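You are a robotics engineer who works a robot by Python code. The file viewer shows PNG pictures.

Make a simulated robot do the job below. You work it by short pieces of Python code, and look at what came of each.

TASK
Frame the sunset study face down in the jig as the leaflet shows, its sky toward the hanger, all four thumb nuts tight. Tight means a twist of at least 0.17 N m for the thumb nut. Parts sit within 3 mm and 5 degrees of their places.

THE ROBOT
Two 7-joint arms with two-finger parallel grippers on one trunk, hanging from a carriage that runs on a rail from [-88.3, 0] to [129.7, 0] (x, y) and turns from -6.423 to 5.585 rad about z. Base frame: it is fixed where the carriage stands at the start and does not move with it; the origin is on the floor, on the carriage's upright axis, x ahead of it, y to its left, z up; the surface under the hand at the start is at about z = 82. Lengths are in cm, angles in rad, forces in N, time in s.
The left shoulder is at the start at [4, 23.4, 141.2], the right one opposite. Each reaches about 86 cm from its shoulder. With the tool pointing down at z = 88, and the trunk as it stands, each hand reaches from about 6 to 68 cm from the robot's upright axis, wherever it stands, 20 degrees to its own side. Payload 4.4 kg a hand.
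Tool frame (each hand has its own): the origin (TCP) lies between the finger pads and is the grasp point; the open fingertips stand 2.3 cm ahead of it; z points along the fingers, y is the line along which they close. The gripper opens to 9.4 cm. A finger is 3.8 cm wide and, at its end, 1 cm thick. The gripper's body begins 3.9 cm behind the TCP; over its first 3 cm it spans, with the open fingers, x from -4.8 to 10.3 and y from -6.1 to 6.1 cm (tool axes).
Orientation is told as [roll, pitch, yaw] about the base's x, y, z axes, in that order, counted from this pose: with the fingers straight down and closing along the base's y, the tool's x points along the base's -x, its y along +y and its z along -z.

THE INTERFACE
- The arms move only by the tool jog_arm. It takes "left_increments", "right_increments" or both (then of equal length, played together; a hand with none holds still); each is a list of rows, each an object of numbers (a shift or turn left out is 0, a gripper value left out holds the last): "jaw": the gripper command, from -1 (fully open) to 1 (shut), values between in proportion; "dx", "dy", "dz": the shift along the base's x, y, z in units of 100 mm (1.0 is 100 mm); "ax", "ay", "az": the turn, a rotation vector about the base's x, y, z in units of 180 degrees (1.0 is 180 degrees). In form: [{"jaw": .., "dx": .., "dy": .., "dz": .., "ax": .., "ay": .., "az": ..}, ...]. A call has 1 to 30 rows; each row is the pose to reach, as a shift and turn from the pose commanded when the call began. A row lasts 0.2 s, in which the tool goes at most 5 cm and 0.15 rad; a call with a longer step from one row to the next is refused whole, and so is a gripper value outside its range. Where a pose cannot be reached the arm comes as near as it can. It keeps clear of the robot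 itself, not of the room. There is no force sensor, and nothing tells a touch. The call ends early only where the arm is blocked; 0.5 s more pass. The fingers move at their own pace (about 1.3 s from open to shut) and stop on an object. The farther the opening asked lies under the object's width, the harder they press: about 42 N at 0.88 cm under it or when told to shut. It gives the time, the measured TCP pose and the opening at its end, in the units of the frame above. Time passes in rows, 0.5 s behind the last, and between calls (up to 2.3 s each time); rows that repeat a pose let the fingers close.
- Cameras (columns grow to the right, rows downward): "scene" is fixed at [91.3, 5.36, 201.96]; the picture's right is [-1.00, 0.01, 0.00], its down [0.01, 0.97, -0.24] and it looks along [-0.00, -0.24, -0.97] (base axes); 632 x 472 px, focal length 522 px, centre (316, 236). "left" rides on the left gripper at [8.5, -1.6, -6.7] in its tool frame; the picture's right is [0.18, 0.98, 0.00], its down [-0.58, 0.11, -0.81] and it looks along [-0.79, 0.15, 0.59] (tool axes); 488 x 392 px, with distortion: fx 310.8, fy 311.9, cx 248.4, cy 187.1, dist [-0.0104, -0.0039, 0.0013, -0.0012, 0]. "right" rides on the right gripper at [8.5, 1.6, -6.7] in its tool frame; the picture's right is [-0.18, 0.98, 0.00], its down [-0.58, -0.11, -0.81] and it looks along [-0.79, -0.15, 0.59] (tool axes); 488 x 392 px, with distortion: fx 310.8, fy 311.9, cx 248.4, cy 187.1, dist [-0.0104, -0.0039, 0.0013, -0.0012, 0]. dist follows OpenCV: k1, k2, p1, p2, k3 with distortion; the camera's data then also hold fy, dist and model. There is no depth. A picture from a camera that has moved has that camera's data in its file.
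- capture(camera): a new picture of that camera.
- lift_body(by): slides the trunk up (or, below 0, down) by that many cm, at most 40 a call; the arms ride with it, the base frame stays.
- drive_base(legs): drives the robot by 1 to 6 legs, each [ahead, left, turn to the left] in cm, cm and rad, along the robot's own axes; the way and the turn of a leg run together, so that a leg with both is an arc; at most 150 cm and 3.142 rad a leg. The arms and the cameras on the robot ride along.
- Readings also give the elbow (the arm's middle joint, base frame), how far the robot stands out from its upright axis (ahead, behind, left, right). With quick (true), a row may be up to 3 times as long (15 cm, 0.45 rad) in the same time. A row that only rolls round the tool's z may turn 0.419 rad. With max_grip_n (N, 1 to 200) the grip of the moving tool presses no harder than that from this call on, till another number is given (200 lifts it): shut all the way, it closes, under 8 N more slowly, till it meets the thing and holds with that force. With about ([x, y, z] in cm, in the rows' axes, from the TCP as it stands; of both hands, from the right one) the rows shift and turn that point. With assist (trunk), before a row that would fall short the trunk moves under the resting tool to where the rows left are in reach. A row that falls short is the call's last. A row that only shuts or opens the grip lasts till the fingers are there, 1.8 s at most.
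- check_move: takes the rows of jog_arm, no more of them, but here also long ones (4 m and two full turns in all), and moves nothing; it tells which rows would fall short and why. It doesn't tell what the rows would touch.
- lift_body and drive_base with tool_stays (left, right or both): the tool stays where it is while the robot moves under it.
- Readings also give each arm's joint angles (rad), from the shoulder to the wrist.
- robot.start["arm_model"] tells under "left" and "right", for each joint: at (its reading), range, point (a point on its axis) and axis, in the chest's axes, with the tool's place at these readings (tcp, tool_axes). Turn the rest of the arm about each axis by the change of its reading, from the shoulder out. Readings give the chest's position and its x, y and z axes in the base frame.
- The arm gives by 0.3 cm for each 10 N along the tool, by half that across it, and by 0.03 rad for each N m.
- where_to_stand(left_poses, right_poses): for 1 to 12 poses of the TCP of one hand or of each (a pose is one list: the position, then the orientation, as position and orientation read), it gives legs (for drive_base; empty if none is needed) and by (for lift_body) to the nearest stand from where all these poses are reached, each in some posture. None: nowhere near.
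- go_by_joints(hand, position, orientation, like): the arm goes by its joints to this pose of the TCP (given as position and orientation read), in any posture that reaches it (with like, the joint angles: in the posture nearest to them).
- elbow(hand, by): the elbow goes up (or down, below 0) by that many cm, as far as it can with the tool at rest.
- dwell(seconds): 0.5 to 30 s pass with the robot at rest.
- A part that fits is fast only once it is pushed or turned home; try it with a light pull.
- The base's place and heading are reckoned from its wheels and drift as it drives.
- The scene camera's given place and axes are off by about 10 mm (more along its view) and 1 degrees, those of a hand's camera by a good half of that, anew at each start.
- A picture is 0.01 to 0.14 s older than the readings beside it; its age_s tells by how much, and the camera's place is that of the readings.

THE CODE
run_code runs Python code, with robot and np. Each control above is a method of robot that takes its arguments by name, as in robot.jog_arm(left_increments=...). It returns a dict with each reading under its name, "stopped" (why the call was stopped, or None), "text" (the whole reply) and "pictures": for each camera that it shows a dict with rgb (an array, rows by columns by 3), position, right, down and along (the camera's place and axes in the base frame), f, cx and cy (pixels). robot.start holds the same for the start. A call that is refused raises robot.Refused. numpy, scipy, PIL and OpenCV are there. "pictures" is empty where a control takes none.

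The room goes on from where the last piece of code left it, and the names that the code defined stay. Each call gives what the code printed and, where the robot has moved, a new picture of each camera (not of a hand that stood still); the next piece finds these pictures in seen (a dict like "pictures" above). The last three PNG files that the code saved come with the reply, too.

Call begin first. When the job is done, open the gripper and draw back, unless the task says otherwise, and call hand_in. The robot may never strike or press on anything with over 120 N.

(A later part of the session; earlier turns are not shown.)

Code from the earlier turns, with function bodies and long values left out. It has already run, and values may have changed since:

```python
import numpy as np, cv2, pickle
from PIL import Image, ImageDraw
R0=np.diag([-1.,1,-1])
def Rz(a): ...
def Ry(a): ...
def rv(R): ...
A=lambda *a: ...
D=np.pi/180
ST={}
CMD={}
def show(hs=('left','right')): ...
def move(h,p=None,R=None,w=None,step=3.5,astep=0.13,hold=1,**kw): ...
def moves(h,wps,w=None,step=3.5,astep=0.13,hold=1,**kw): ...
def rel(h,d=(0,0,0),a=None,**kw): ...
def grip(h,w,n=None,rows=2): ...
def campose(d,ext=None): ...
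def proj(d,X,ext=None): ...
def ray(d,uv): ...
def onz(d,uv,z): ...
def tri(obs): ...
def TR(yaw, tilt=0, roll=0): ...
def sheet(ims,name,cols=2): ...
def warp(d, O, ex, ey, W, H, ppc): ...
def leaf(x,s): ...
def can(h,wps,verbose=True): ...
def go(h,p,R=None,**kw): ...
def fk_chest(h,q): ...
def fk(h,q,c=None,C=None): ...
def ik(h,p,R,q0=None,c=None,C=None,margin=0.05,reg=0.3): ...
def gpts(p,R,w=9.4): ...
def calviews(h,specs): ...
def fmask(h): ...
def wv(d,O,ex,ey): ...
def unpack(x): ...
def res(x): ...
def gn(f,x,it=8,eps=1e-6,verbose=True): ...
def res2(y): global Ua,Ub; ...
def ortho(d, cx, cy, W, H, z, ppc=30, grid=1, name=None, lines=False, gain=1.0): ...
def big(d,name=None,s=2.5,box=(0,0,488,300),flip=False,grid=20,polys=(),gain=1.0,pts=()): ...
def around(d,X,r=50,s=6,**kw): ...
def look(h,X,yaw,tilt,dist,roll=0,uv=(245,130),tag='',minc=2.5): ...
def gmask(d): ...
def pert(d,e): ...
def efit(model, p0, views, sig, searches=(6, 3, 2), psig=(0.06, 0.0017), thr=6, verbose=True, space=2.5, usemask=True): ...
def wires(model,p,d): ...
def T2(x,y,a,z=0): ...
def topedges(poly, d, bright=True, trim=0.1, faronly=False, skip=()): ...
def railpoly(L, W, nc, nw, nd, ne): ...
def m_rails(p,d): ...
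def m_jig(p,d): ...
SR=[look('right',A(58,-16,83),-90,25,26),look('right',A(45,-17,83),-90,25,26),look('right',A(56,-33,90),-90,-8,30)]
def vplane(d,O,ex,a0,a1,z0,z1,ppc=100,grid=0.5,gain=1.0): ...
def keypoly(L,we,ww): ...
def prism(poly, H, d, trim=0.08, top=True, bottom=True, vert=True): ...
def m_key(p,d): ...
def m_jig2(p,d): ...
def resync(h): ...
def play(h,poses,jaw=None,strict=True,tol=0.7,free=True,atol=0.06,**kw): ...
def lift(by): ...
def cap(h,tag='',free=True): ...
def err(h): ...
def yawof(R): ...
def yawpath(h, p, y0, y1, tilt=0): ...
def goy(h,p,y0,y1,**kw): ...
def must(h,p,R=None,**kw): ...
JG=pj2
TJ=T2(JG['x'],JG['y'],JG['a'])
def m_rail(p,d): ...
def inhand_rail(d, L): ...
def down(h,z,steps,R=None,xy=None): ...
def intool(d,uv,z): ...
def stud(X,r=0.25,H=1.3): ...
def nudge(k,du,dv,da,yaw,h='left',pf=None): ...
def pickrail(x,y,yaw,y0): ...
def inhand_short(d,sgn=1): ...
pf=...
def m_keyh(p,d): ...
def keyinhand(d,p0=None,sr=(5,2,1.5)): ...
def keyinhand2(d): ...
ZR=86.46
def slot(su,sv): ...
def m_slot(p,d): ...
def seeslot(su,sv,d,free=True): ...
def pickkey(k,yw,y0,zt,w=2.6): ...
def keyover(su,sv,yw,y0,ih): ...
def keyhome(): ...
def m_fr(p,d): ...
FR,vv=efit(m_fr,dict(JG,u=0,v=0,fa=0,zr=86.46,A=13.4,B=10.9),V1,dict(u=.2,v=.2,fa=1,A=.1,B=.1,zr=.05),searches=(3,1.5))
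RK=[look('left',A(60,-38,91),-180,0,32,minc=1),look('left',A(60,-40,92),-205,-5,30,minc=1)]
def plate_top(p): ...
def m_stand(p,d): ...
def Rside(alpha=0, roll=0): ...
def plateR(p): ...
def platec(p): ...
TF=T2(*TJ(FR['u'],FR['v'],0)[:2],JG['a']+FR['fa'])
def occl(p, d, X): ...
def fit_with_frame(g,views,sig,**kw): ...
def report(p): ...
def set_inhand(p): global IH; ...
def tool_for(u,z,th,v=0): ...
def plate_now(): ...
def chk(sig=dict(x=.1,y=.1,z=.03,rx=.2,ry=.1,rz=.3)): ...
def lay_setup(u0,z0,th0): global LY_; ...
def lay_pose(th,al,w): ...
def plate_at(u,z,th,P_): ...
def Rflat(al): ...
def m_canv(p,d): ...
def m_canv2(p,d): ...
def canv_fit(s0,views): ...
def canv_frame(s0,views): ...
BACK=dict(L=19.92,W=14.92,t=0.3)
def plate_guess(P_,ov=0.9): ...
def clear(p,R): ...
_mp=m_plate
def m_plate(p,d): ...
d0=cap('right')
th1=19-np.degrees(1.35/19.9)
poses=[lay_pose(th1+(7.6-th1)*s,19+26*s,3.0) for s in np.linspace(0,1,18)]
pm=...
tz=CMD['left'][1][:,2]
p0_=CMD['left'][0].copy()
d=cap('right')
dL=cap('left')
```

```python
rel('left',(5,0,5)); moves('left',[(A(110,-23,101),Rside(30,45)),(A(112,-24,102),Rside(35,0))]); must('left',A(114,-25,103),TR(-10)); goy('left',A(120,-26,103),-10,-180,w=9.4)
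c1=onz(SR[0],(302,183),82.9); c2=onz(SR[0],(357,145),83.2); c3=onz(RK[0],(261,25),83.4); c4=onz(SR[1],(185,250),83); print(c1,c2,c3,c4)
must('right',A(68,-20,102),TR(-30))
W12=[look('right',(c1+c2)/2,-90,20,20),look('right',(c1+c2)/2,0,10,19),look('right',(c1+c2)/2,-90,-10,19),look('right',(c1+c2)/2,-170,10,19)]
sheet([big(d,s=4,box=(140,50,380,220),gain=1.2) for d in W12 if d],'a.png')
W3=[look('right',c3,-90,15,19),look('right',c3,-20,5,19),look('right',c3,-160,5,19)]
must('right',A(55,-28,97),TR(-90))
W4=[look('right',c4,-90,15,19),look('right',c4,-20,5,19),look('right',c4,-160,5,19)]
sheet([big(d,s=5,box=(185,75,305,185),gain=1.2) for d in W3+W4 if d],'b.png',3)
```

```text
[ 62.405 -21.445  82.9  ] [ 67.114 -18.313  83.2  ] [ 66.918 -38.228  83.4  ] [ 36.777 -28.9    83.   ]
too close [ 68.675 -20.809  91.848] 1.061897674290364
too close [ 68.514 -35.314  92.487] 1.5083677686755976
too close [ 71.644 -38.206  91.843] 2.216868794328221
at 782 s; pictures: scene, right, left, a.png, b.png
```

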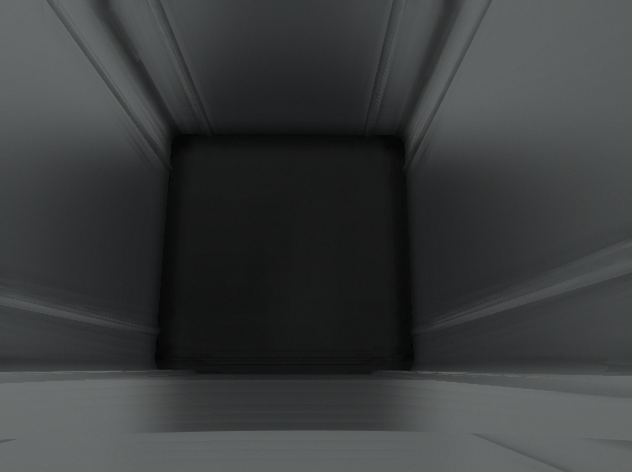

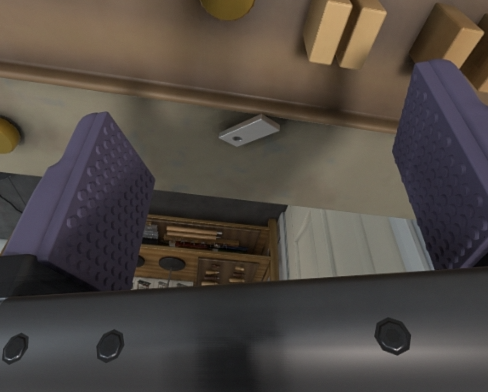

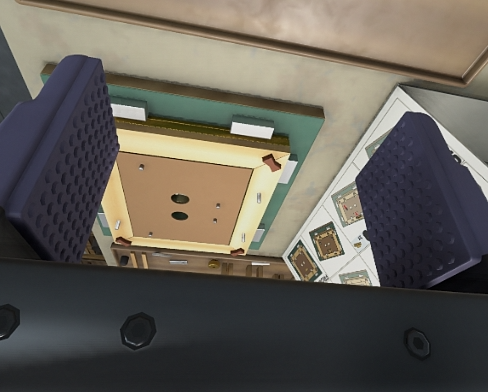

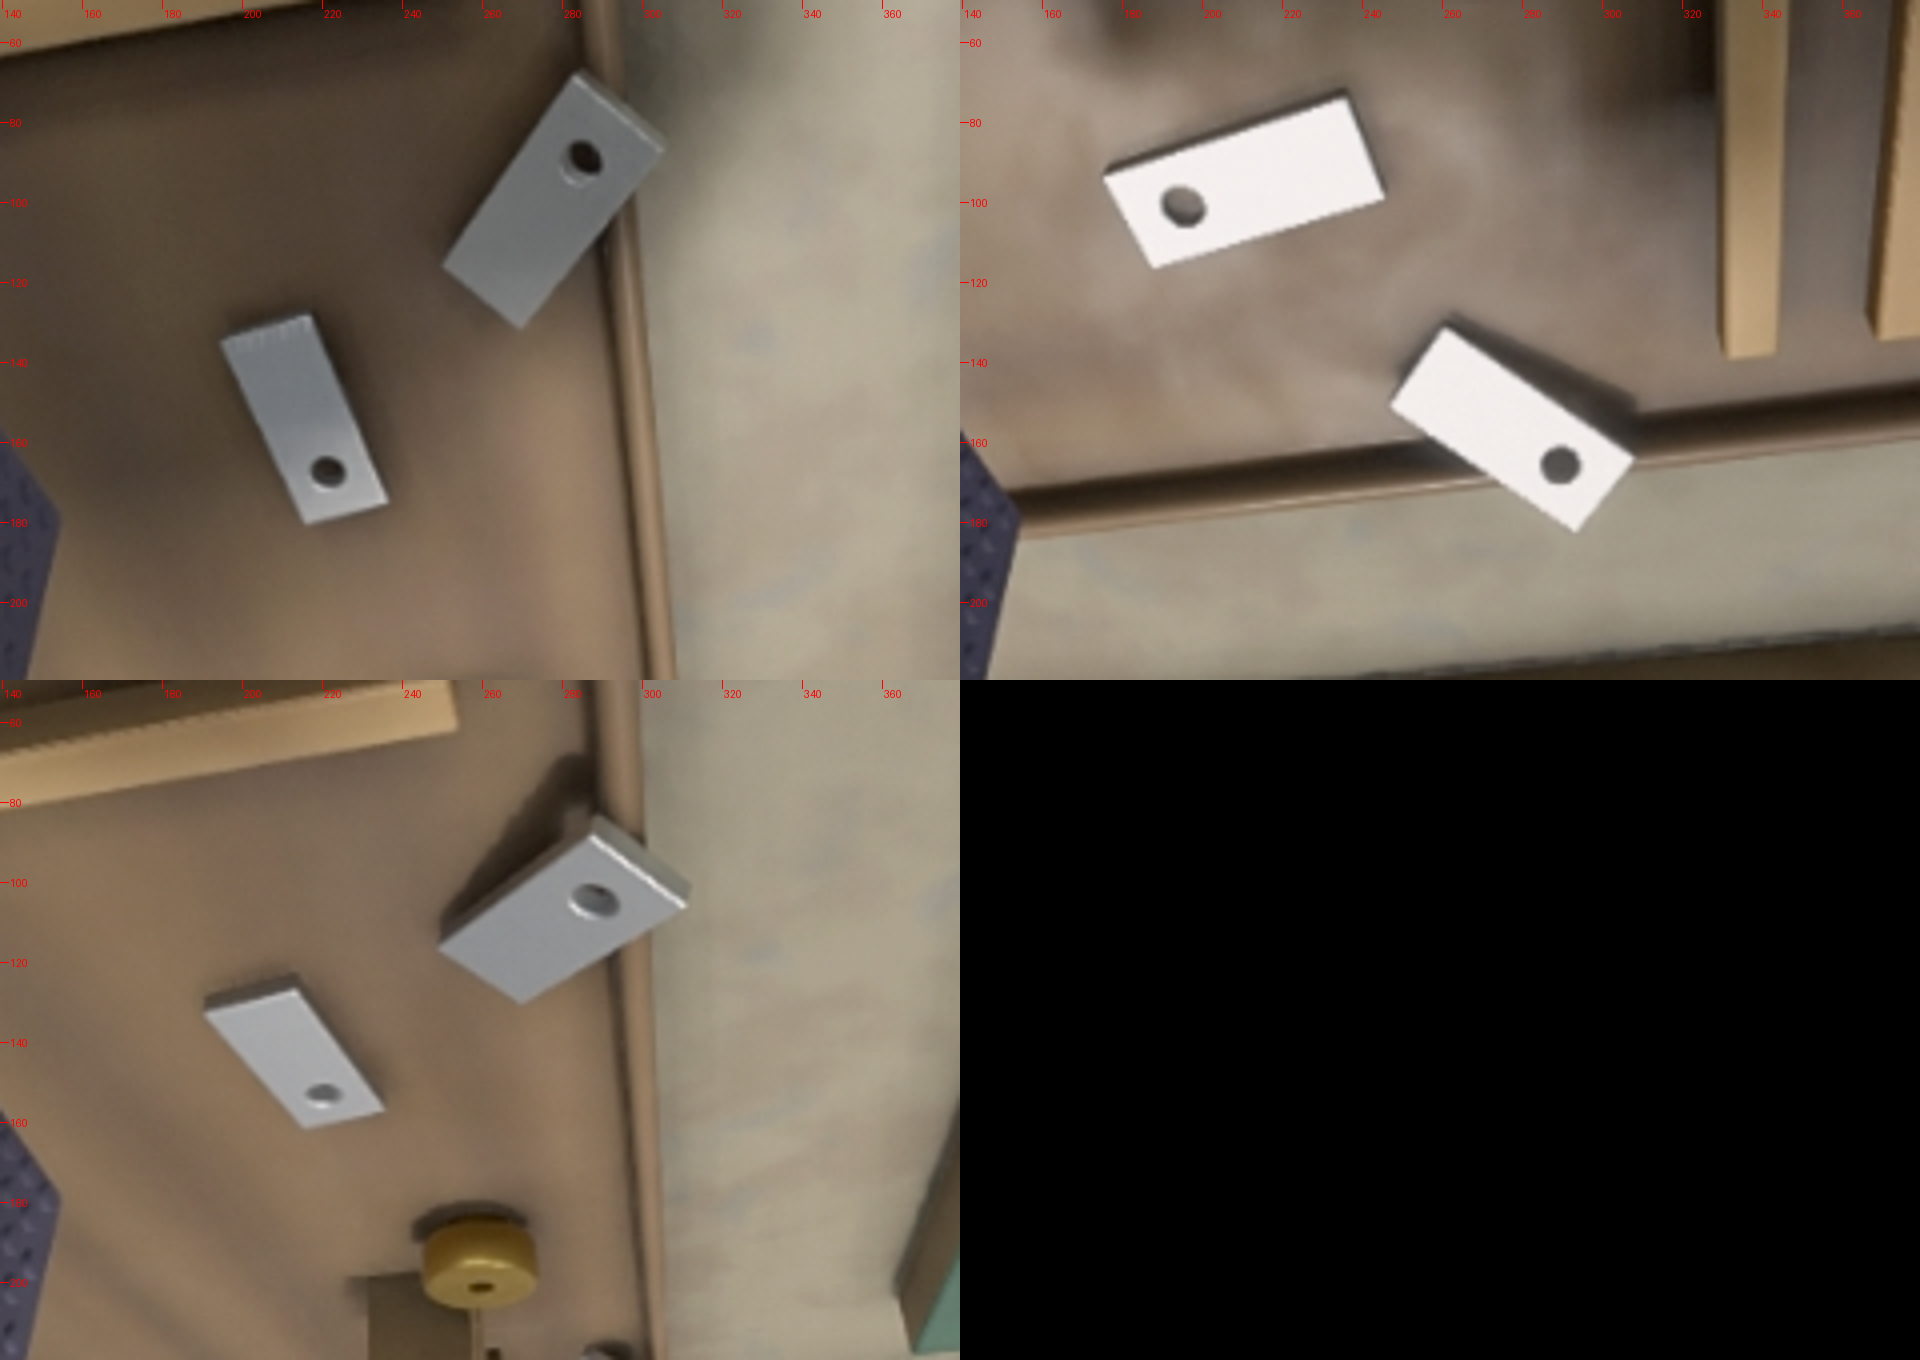

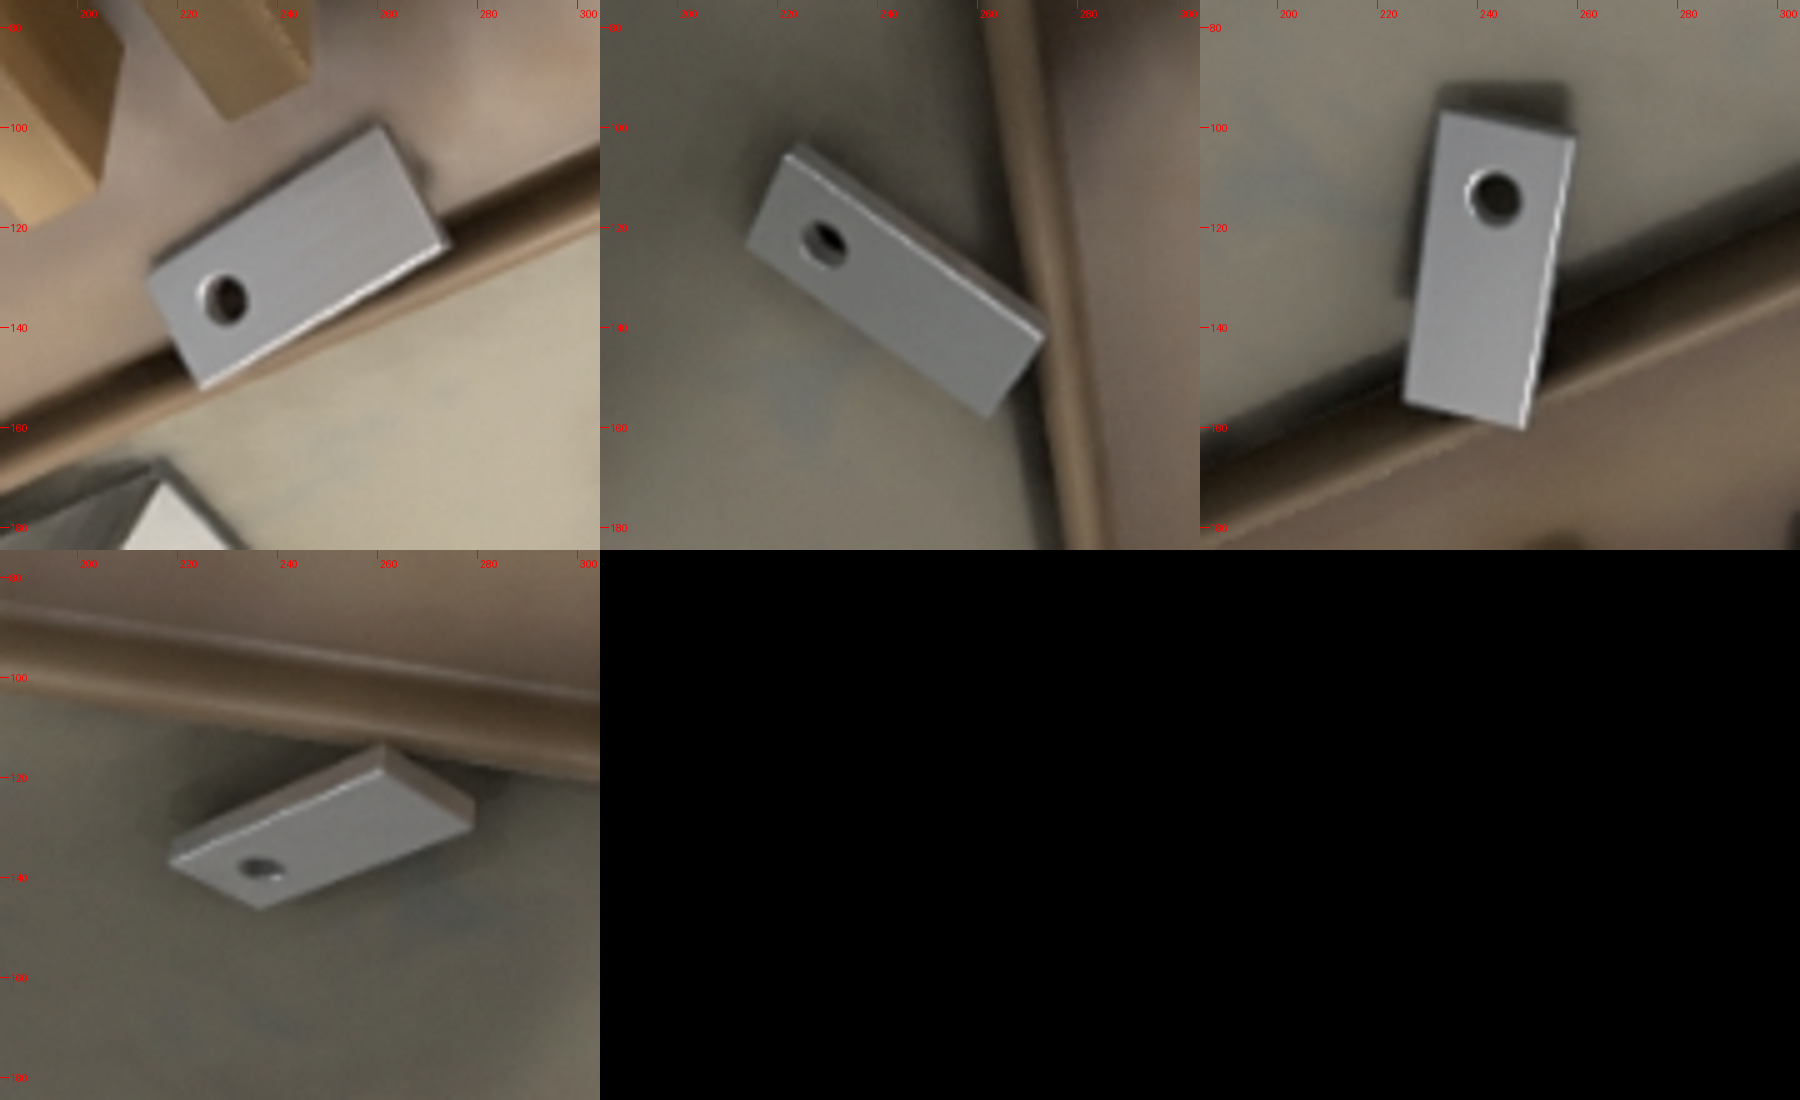

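```python
W12=[d for d in W12 if d]; W3=[d for d in W3 if d]; W4=[d for d in W4 if d]
CLIP=dict(L=3.4,W=1.4,t=0.3,hx=0.9,hr=0.3)
def m_clip(p,d):
    Rm=plateR(p); c=platec(p); L,W,t=p['L']/2,p['W']/2,p['t']/2; T=lambda *q:c+Rm@A(*q)
    out=prism([T(-L,-W,t),T(L,-W,t),T(L,W,t),T(-L,W,t)],p['t'],d,vert=False,trim=0.1)
    th=np.linspace(0,2*np.pi,13); cam=(campose(d)[0]-c)@Rm
    for a,b in zip(th[:-1],th[1:]):
        r=p['hr']*1.02; nrm=A(np.cos((a+b)/2),np.sin((a+b)/2),0)
        out.append((T(p['hx']+r*np.cos(a),r*np.sin(a),t),T(p['hx']+r*np.cos(b),r*np.sin(b),t),None,bool(cam[2]>0)))
    return out
def clip_from(Q):
    # Q: top corners, hole end first two, going round
    Q=np.array(Q); c=Q.mean(0); x=(Q[0]+Q[1]-Q[2]-Q[3]); x/=np.linalg.norm(x); y=Q[0]-Q[1]+Q[3]-Q[2]; z=np.cross(x,y); z/=np.linalg.norm(z)
    if z[2]<0: z=-z
    c=c-z*0.15; return dict(CLIP,R0=np.c_[x,np.cross(z,x),z],x=c[0],y=c[1],z=c[2],rx=0,ry=0,rz=0)
def tris(Vv,*lists):
    out=[]
    for pts in lists:
        X,e=tri(list(zip(Vv,pts))); print(X,e); out.append(X)
    return out
Q1=tris(W12,[(216,180),(175.5,93.5),(216,161)],[(236.5,175),(188,116),(235.5,156.5)],[(217,128),(245.5,99),(213.5,126.5)],[(194.5,135),(236,73.5),(190.5,132.5)])
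Q2=tris(W12,[(283,68.5),(308,163.5),(287,88)],[(304.5,87.5),(293,182),(311,106)],[(269.5,131.5),(247,150.5),(270,130)],[(250,116),(260.5,131),(249,116)])
Q4=tris(W4,[(221.5,105.5),(258.5,102),(218,137)],[(213.5,123.5),(232.5,96.5),(236.5,146.5)],[(262,158),(225,154.5),(279.5,130)],[(273,142),(249,160),(261,118)])
CLP={}
SC=dict(x=.3,y=.3,z=.3,rx=6,ry=6,rz=6)
ims=[]
for k,Q,Vv in((1,Q1,W12),(2,Q2,W12),(4,Q4,W4)):
    CLP[k],vs=efit(m_clip,clip_from(Q),Vv,dict(SC,L=.1,W=.1,t=.05,hx=.1,hr=.05),searches=(3,2,1.2),space=1.5); print(plateR(CLP[k]))
    ims+=[around(d,platec(CLP[k]),45,6,polys=wires(m_clip,CLP[k],d)) for d in vs]
sheet(ims,'a.png',3)
```

```text
[ 61.986 -23.364  82.806] [0.8, 0.1, 0.7]
[ 63.498 -23.134  82.796] [0.5, 0.3, 0.4]
[ 62.951 -19.515  82.799] [0.6, 0.4, 0.5]
[ 61.398 -19.748  82.822] [1.0, 0.3, 0.9]
[ 67.526 -16.331  83.664] [0.4, 0.1, 0.4]
[ 68.586 -17.397  84.076] [0.8, 0.2, 0.8]
[ 66.271 -20.051  83.211] [0.5, 0.1, 0.5]
[ 65.203 -19.017  82.816] [0.8, 0.3, 0.7]
[ 35.699 -27.308  82.732] [0.4, 0.3, 0.4]
[ 34.843 -28.546  82.393] [0.5, 0.3, 0.4]
[ 37.541 -30.761  83.52 ] [0.6, 0.3, 0.5]
[ 38.407 -29.512  83.859] [0.3, 0.2, 0.2]
n 410 med px 0.08 L=3.685(0.027) W=1.560(0.010) t=0.024(0.013) hx=0.958(0.018) hr=0.303(0.011) x=62.465(0.038) y=-21.409(0.055) z=82.866(0.073) rx=-0.416(0.553) ry=-0.193(0.357) rz=-0.121(0.185)
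[[ 0.153  0.988  0.018]
 [-0.988  0.153  0.004]
 [ 0.001 -0.018  1.   ]]
n 378 med px 0.08 L=3.689(0.035) W=1.562(0.014) t=0.022(0.012) hx=0.950(0.020) hr=0.292(0.010) x=66.908(0.040) y=-18.173(0.049) z=83.488(0.072) rx=0.301(0.865) ry=0.268(0.499) rz=0.029(0.236)
[[ 0.639 -0.688 -0.344]
 [ 0.734  0.679  0.004]
 [ 0.231 -0.255  0.939]]
n 369 med px 0.08 L=3.651(0.020) W=1.601(0.027) t=0.016(0.010) hx=0.938(0.016) hr=0.287(0.010) x=36.642(0.041) y=-28.991(0.042) z=83.165(0.067) rx=0.144(0.931) ry=0.276(0.303) rz=0.031(0.308)
[[-0.735 -0.561 -0.38 ]
 [ 0.602 -0.799  0.014]
 [-0.312 -0.218  0.925]]
at 782 s; pictures: a.png
```

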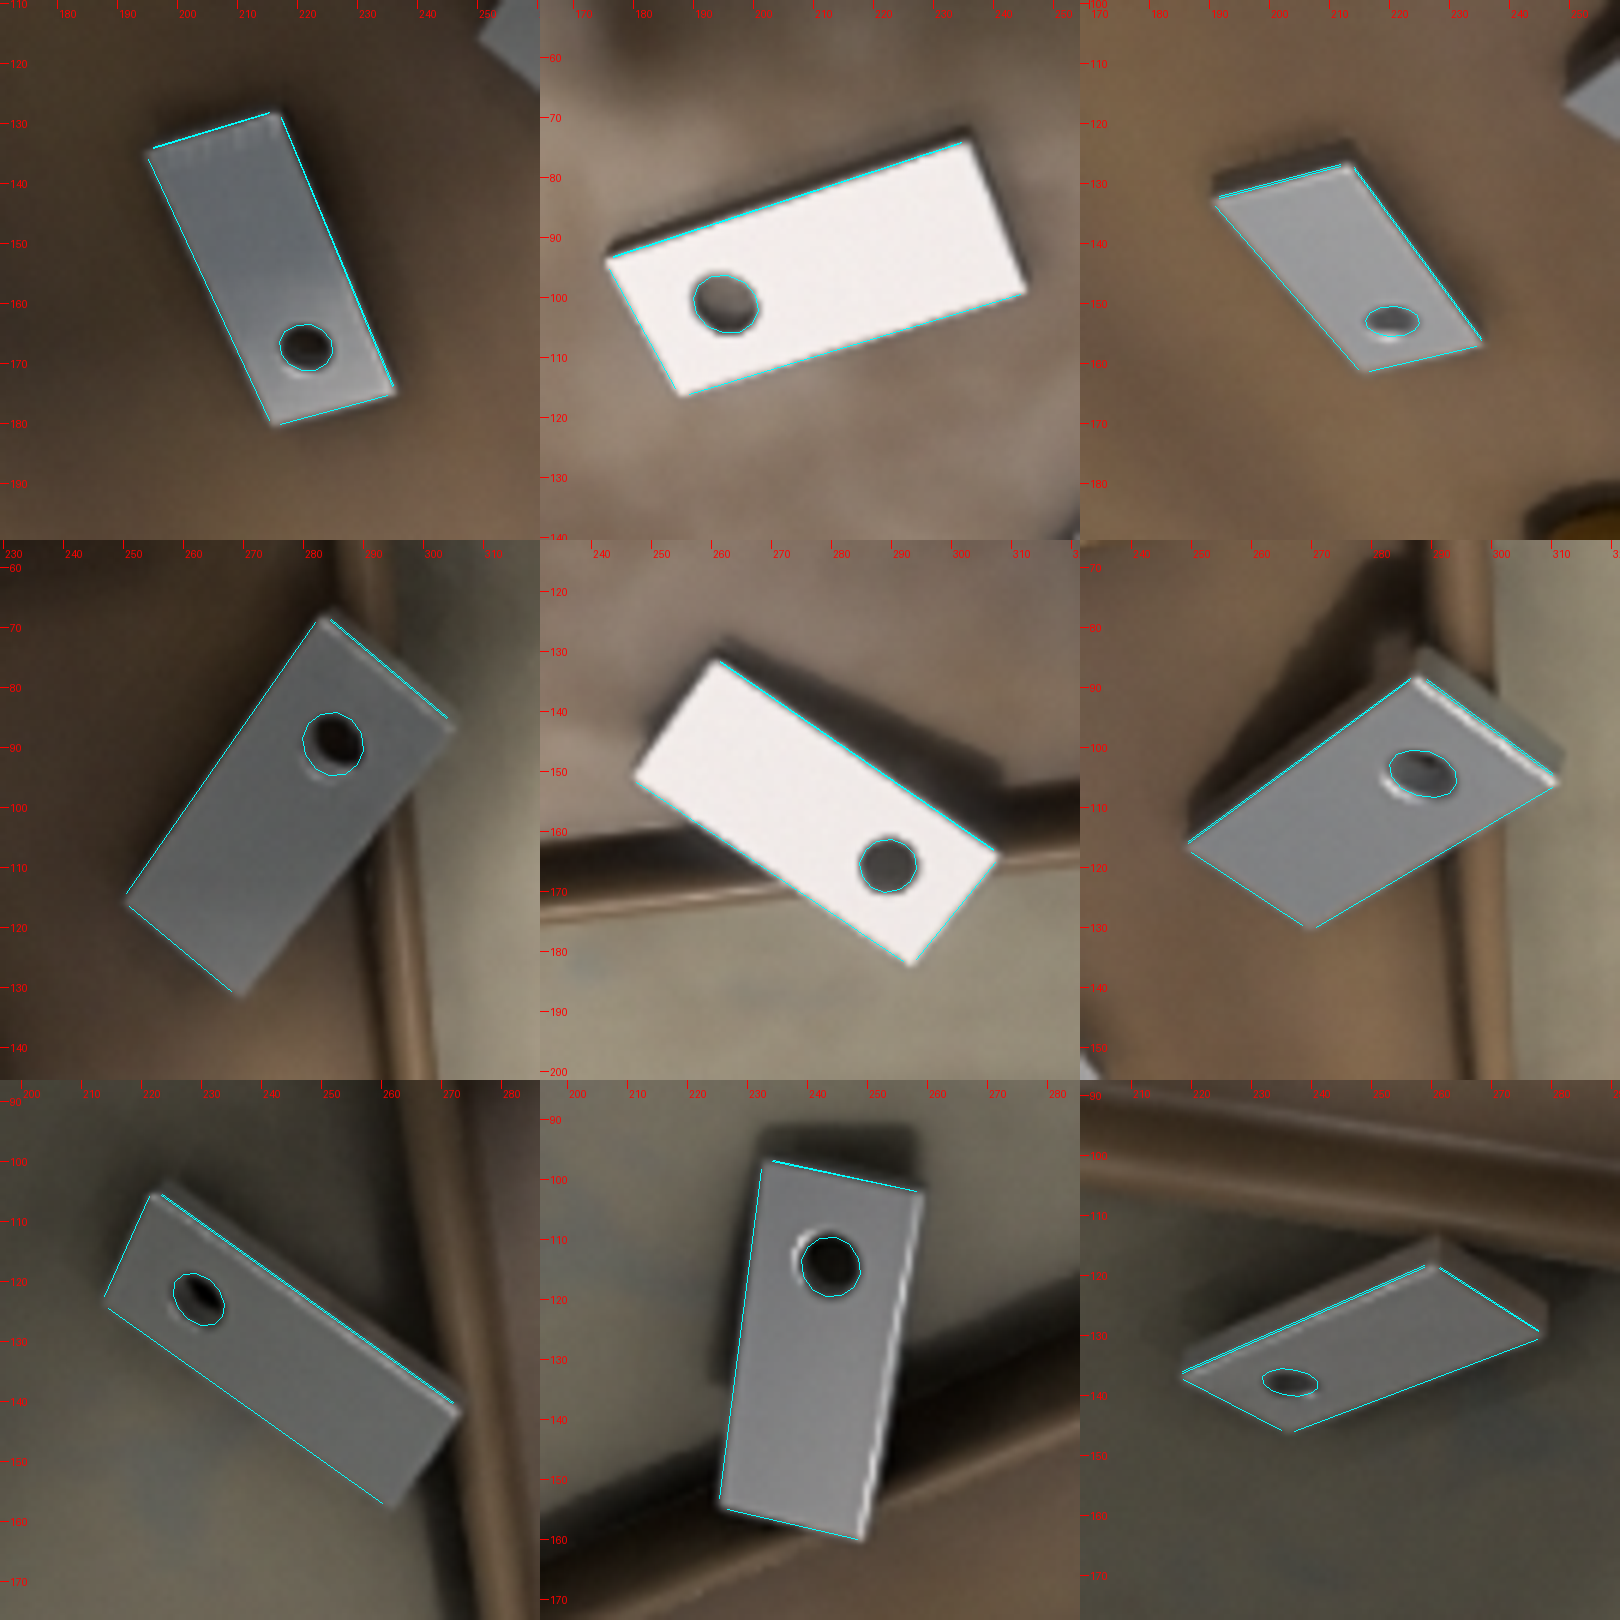

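```python
CLIP=dict(L=3.68,W=1.57,t=0.0,hx=0.95,hr=0.3)
def m_clip(p,d):
    Rm=plateR(p); c=platec(p); L,W=p['L']/2,p['W']/2; T=lambda *q:c+Rm@A(*q)
    P4=[T(-L,-W,0),T(L,-W,0),T(L,W,0),T(-L,W,0)]; out=[]
    for i in range(4):
        a,b=P4[i],P4[(i+1)%4]; e=(b-a)/np.linalg.norm(b-a); out.append((a+.1*e,b-.1*e,np.cross(Rm[:,2],e) if p.get('pol',1) else None,True))
    th=np.linspace(0,2*np.pi,13); r=p['hr']*1.02
    for a,b in zip(th[:-1],th[1:]):
        out.append((T(p['hx']+r*np.cos(a),r*np.sin(a),0),T(p['hx']+r*np.cos(b),r*np.sin(b),0),None,True))
    return out
def circ(c,r,n=16,R=np.eye(3)):
    th=np.linspace(0,2*np.pi,n+1); return [A(c)+R@A(r*np.cos(a),r*np.sin(a),0) for a in th]
def cyl_sides(c,r,z0,z1,d,ax=A(0,0,1)):
    v=campose(d)[0]-A(c); v=v-ax*(v@ax); n=np.linalg.norm(v); v/=n; s=np.cross(ax,v); k=min(r/n,0.99); out=[]
    for sg in(-1,1):
        o=r*(k*v+sg*np.sqrt(1-k*k)*s); out.append((A(c)+o+ax*z0,A(c)+o+ax*z1,None,bool(k<0.5)))
    return out
STUD={}
for k in'NF':
    T=T2(*TJ(pf[k+'u'],pf[k+'v'],0)[:2],JG['a']+pf[k+'a'],ZR)
    for s in(-1,1):
        X=T(s*5.5,1.65,0); STUD[k+('L' if X[0]>90.6 else 'R')]=X
print(STUD)
c=CLP[1]; cc=platec(c); yw=np.degrees(np.arctan2(plateR(c)[1,0],plateR(c)[0,0])); print(yw)
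ZTR=82.56
must('right',A(50,-26,96),TR(-120)); must('right',A(cc[0],cc[1],92),TR(yw),w=2.4)
must('right',A(cc[0],cc[1],ZTR+2.3+1.2),TR(yw),hold=2,step=2)
d=cap('right'); g=dict(CLIP,R0=Rz(yw*D),x=cc[0],y=cc[1],z=ZTR+0.3,rx=0,ry=0,rz=0)
pc,vs=efit(m_clip,g,[d],dict(x=.3,y=.3,z=.05,rz=3),searches=(5,2,1.2),space=1.2,psig=(1e-3,1e-5))
print(d['t'],err('right')); around(d,cc,70,6,polys=wires(m_clip,pc,d),name='a.png',gain=1.3)
```

```text
{'NL': array([ 96.145, -13.121,  86.46 ]), 'NR': array([ 85.145, -13.13 ,  86.46 ]), 'FR': array([ 85.096, -31.642,  86.46 ]), 'FL': array([ 96.096, -31.674,  86.46 ])}
-81.20728123424905
n 172 med px 0.16 x=62.515(0.004) y=-21.374(0.015) z=82.948(0.018) rz=-0.132(0.178)
[ 62.503 -21.413  86.028] (array([ 0.095, -0.011, -0.08 ]), array([-0.074,  0.105, -0.038]))
at 787 s; pictures: scene, right, a.png
```

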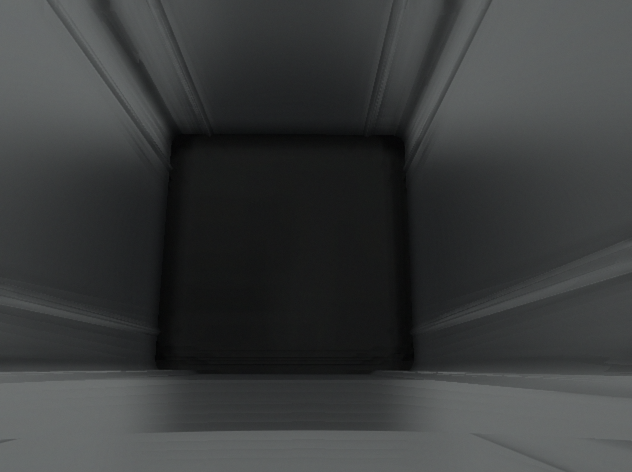

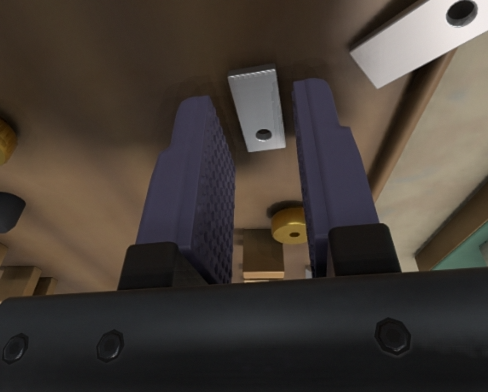

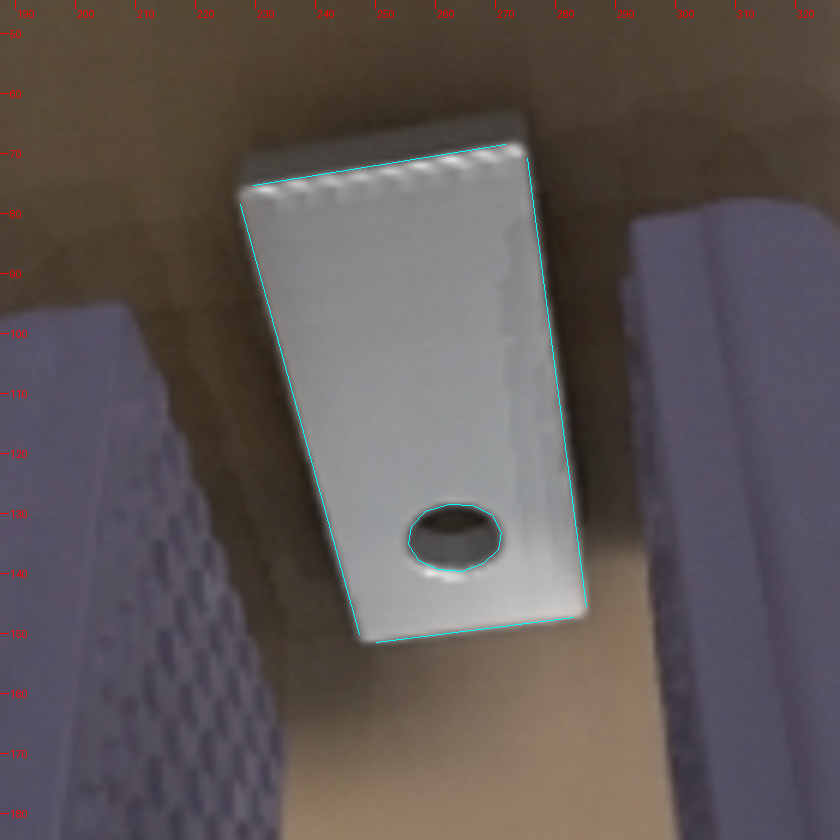

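```python
down('right',82.6+2.3,(0.3,0.1,0.0,-0.1,-0.2))
```

```text
0.3 [-0.125  0.119 -0.07 ] [-0.074  0.105 -0.038] 2.43
0.1 [-0.055 -0.061 -0.09 ] [-0.074  0.105 -0.038] 2.43
0.0 [-0.155  0.009 -0.07 ] [-0.074  0.105 -0.038] 2.43
-0.1 [-0.035  0.139 -0.16 ] [-0.074  0.105 -0.038] 2.43
-0.2 [-0.035  0.139 -0.06 ] [-0.057 -0.009 -0.038] 2.43
at 791 s; pictures: scene, right
```

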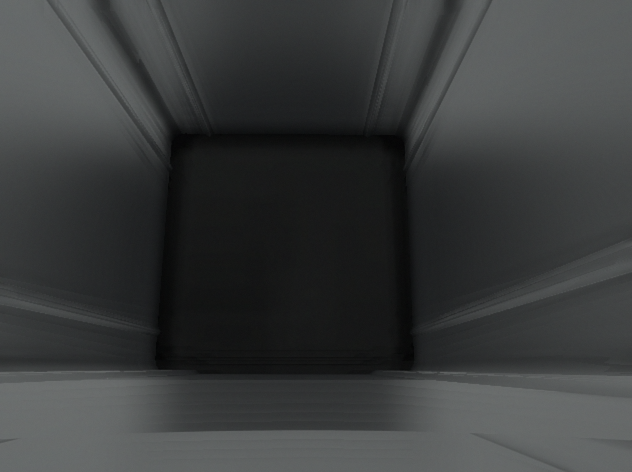

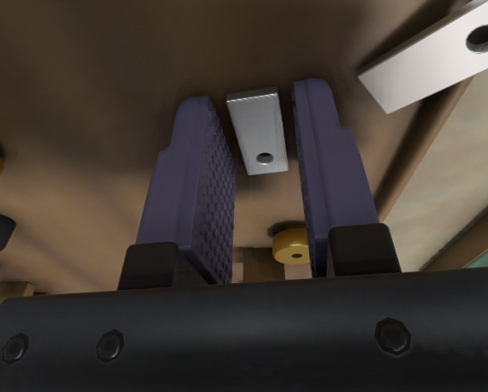

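```python
def clip_inhand(d,p0,sr=(5,2,1.2),sig=None,mask=True):
    def m(p,dd):
        Rl=d['R']@R0; c=d['t']+Rl@A(p['u'],p['v'],-p['z'])
        return m_clip(dict(CLIP,R0=Rl@Rz(p['a']*D)@Ry(p['b']*D),x=c[0],y=c[1],z=c[2],rx=0,ry=0,rz=0,pol=p.get('pol',1)),dd)
    p,_=efit(m,p0,[d],sig or dict(u=.3,v=.2,z=.1,a=2),searches=sr,psig=(1e-4,1e-6),space=1.2,usemask=mask); return p,wires(m,p,d)
d=cap('right',free=False); ih,_=clip_inhand(d,dict(u=0,v=0,z=2.0,a=0,b=0))
rel('right',(0,0,0.12),hold=2,free=False); d=cap('right',free=False); ih,_=clip_inhand(d,ih)
print(grip('right',0,n=15),err('right')); rel('right',(0,0,3),step=1); print(ST['right_grip_width'])
d=cap('right'); ih2,wi=clip_inhand(d,ih,mask=False,sig=dict(u=.2,v=.1,z=.02,a=1))
big(d,'a.png',6,(190,60,330,200),polys=wi,gain=1.3,grid=10)
```

```text
n 177 med px 0.15 u=-0.044(0.015) v=0.037(0.004) z=1.857(0.016) a=-0.203(0.168)
n 177 med px 0.16 u=-0.047(0.015) v=0.032(0.004) z=1.854(0.016) a=-0.254(0.168)
1.52 (array([-0.025,  0.139, -0.18 ]), array([-0.074,  0.105, -0.038]))
1.52
n 140 med px 0.13 u=-0.038(0.013) v=0.022(0.005) z=1.859(0.014) a=-0.309(0.238)
at 795 s; pictures: scene, right, a.png
```

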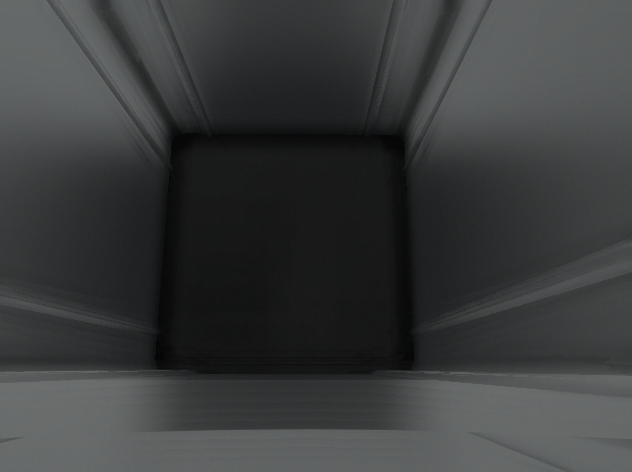

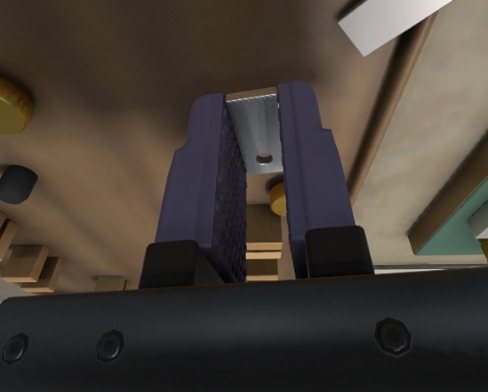

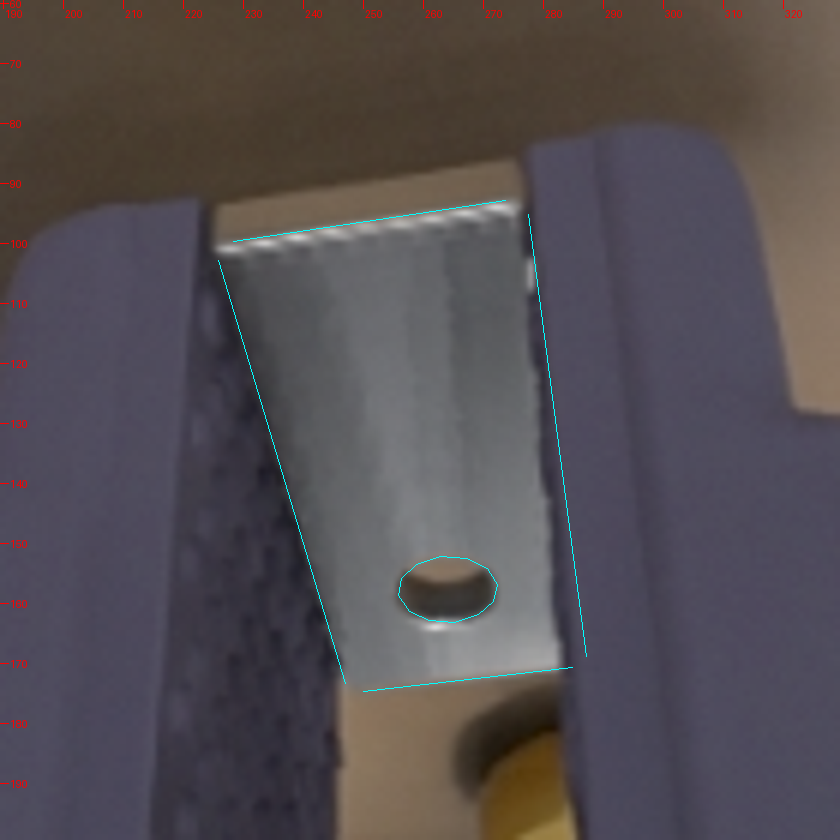

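```python
IHC=dict(ih2,u=0.0,z=1.89)
rel('right',(0,0,6))
VS=[look('left',TJ(5.5,-7,86.5),-180,25,21),look('left',TJ(5.5,7,86.5),-180,25,21),look('left',TJ(-3,7,86.5),-180,25,21),look('left',TJ(-3,-7,86.5),-180,25,21),look('left',TJ(0,-7,86.5),-100,20,23),look('left',TJ(0,6,86.5),-100,10,23)]
must('left',A(112,-24,100),TR(-150))
_,vs=efit(m_fr,FR,VS,dict(u=1e-4),searches=(3,1.5))
for v,d in zip(vs,VS): print(v['t']-d['t'])
PIN={'HL':TF(2,-4.9,86.35),'HR':TF(-2,-4.9,86.35),'BL':TF(8,4.7,86.35),'BR':TF(-8,4.7,86.35)}
def m_post(p,d): return cyl_sides((p['x'],p['y'],0),p['r'],p['z']+0.1,p['z']+p['H'],d)
ims=[]
for k,X in list(STUD.items())+list(PIN.items()):
    Vv=[v for v in vs if (lambda uv: 5<uv[0]<483 and 5<uv[1]<290 and gmask(v)[int(uv[1]),int(uv[0])]>0)(proj(v,X+A(0,0,.5))[0])]
    ims+=[around(v,X+A(0,0,.4),20,7,polys=[np.array(circ(X,.25)),np.array(circ(X+A(0,0,1.3 if k in STUD else .6),.25))]) for v in Vv[:3]]+[Image.new('RGB',(280,280))]*(3-len(Vv[:3]))
sheet(ims,'a.png',6)
```

```text
n 1273 med px 0.15 u=-0.015(0.000)
[-0.076 -0.054  0.052]
[-0.01  -0.088  0.029]
[ 0.058 -0.104 -0.015]
[-0.006 -0.053  0.09 ]
[-0.023  0.016  0.002]
[-0.037 -0.051 -0.049]
at 808 s; pictures: scene, right, left, a.png
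```

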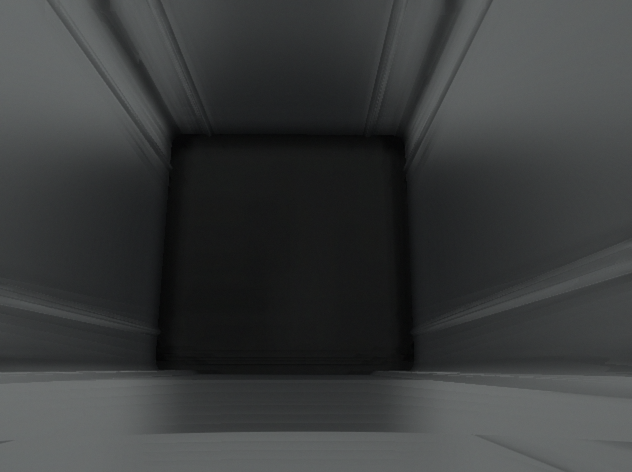

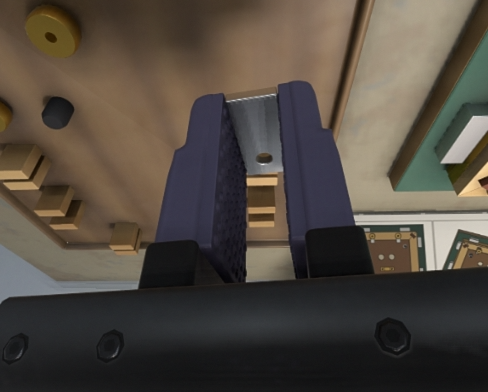

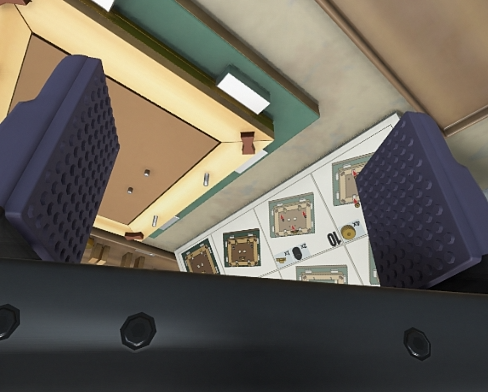

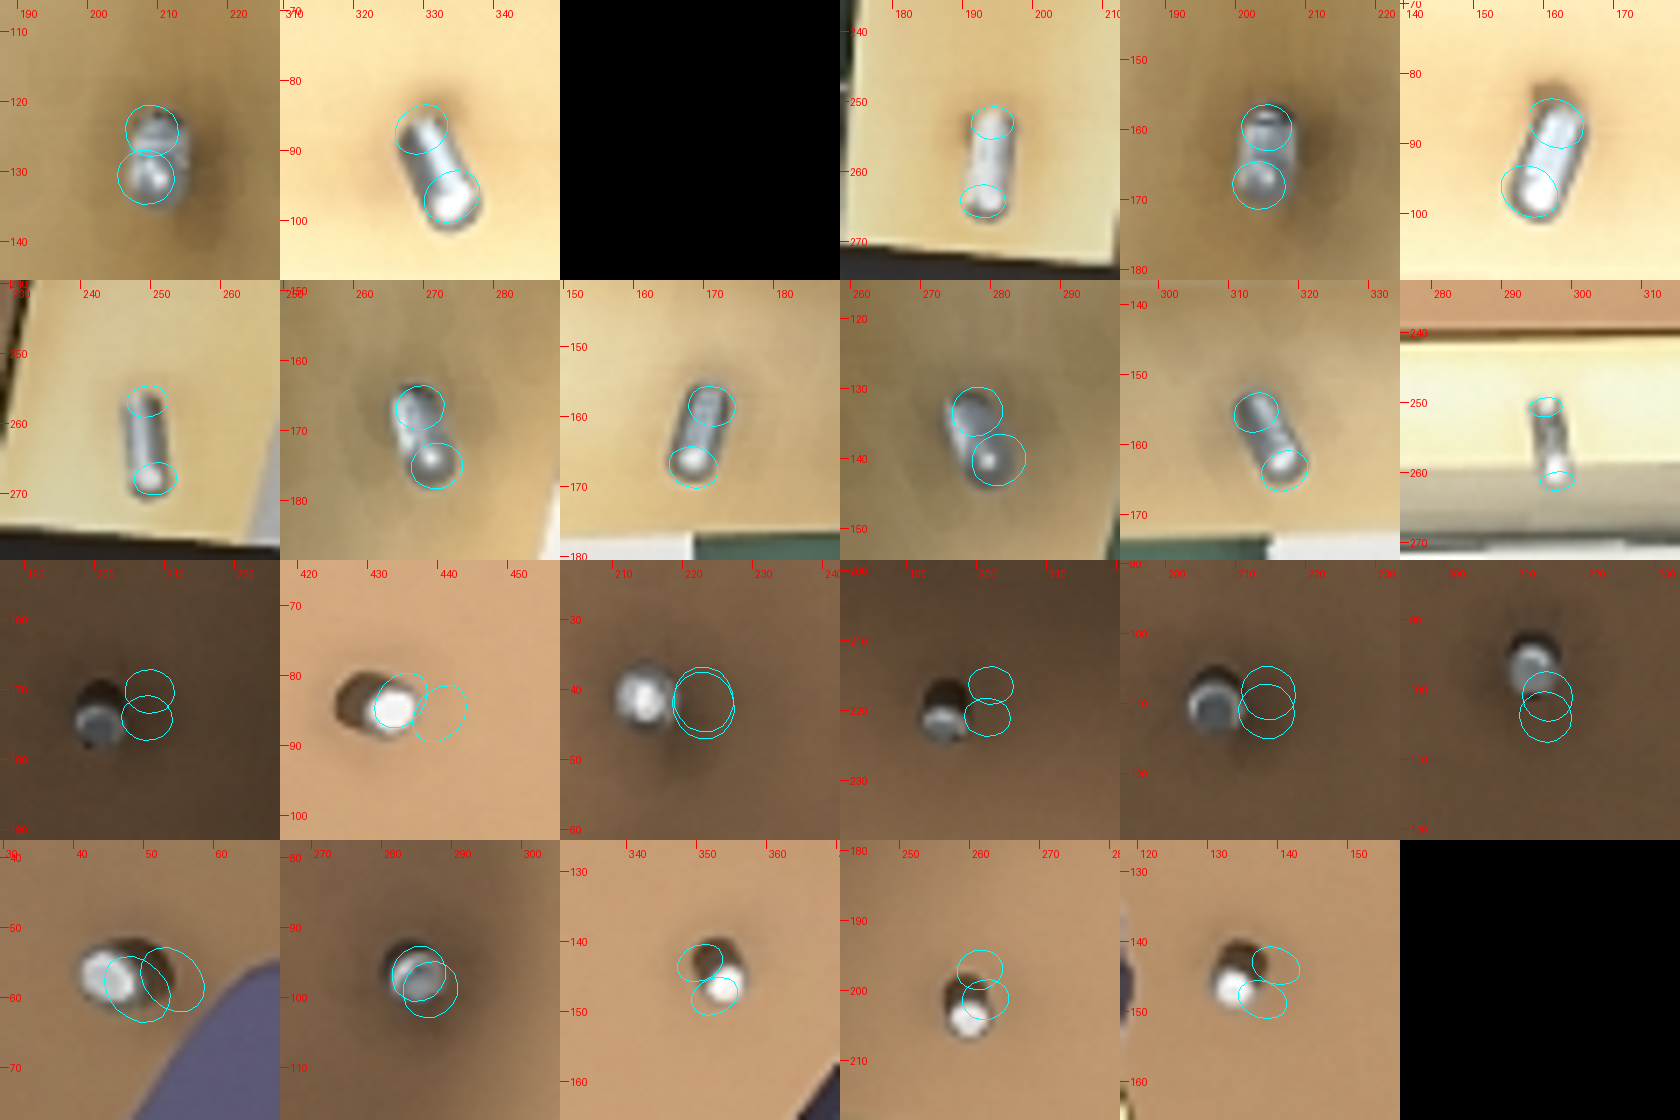

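```python
def visible(vs,X): return [v for v in vs if (lambda uv: 5<uv[0]<483 and 5<uv[1]<290 and gmask(v)[int(uv[1]),int(uv[0])]>0)(proj(v,X+A(0,0,.5))[0])]
VSf=vs
def m_stud(p,d):
    c=A(p['x'],p['y'],0); out=cyl_sides(c,p['r'],p['z']+0.15,p['z']+1.1,d)
    res=[]
    for s in out:
        o=(s[0]-c)*A(1,1,0); res.append((s[0],s[1],o,s[3]))
    return res
for k,X in STUD.items():
    p,_=efit(m_stud,dict(x=X[0],y=X[1],z=ZR,r=0.25),visible(VSf,X),dict(x=.1,y=.1,r=.03),searches=(1.5,1.2),space=0.7,psig=(1e-3,1e-5),thr=3); print(k,A(p['x'],p['y'],ZR)-X)
def clip_tcp(k,yw,ih):
    f=Rz(yw*D)[:,0]; l=Rz(yw*D)[:,1]; a=ih['a']*D
    return STUD[k]-f*(ih['u']+0.95*np.cos(a))-l*(ih['v']+0.95*np.sin(a))
yw=-90.15; t_=clip_tcp('FR',yw,IHC); ZCL=ZR+0.3+IHC['z']
must('right',A(t_[0],t_[1],95),TR(yw)); must('right',A(t_[0],t_[1],ZCL+5.5),hold=2); d1=cap('right')
must('right',A(t_[0],t_[1]-2,ZCL+2.5),hold=2,step=2); d2=cap('right')
def hand_vs_frame(views):
    def m(p,d):
        segs=[]
        for s in m_fr(FR,d)[-8:]:
            for i in range(8): segs.append((s[0]+(s[1]-s[0])*i/8,s[0]+(s[1]-s[0])*(i+1)/8,s[2],True))
        for X in STUD.values(): segs+=m_stud(dict(x=X[0],y=X[1],z=ZR,r=0.25),d)
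        return segs
    _,vs=efit(m,dict(k=0),views,dict(k=1),searches=(4,2,1.2),space=1.5,psig=(0.1,0.0017))
    for v,d in zip(vs,views): print('true-cmd',v['t']-d['cmd'][0],rv(v['R']@d['cmd'][1].T)/D)
    return vs,m
vs,m=hand_vs_frame([d1,d2])
sheet([big(v,s=2,polys=[w for w in wires(m,None,v) if np.linalg.norm(w[0]-STUD['FR'])<12]) for v in vs]+[around(v,STUD['FR']+A(0,0,.6),35,8,polys=[np.array(circ(STUD['FR'],.25)),np.array(circ(STUD['FR']+A(0,0,1.15),.25))]) for v in vs],'a.png')
```

```text
n 20 med px 0.07 x=96.135(0.053) y=-13.125(0.085) r=0.257(0.011)
NL [-0.01  -0.004  0.   ]
n 36 med px 0.06 x=85.193(0.016) y=-13.164(0.020) r=0.270(0.010)
NR [ 0.048 -0.034  0.   ]
n 72 med px 0.08 x=85.084(0.013) y=-31.568(0.014) r=0.264(0.008)
FR [-0.012  0.074  0.   ]
n 50 med px 0.21 x=96.115(0.015) y=-31.672(0.026) r=0.262(0.010)
FL [0.019 0.001 0.   ]
n 727 med px 0.08 k=0.000(1.000)
true-cmd [-0.065 -0.028  0.146] [ 0.12  -0.182 -0.034]
true-cmd [-0.032 -0.104  0.102] [ 0.219 -0.156 -0.022]
at 811 s; pictures: scene, right, a.png
```

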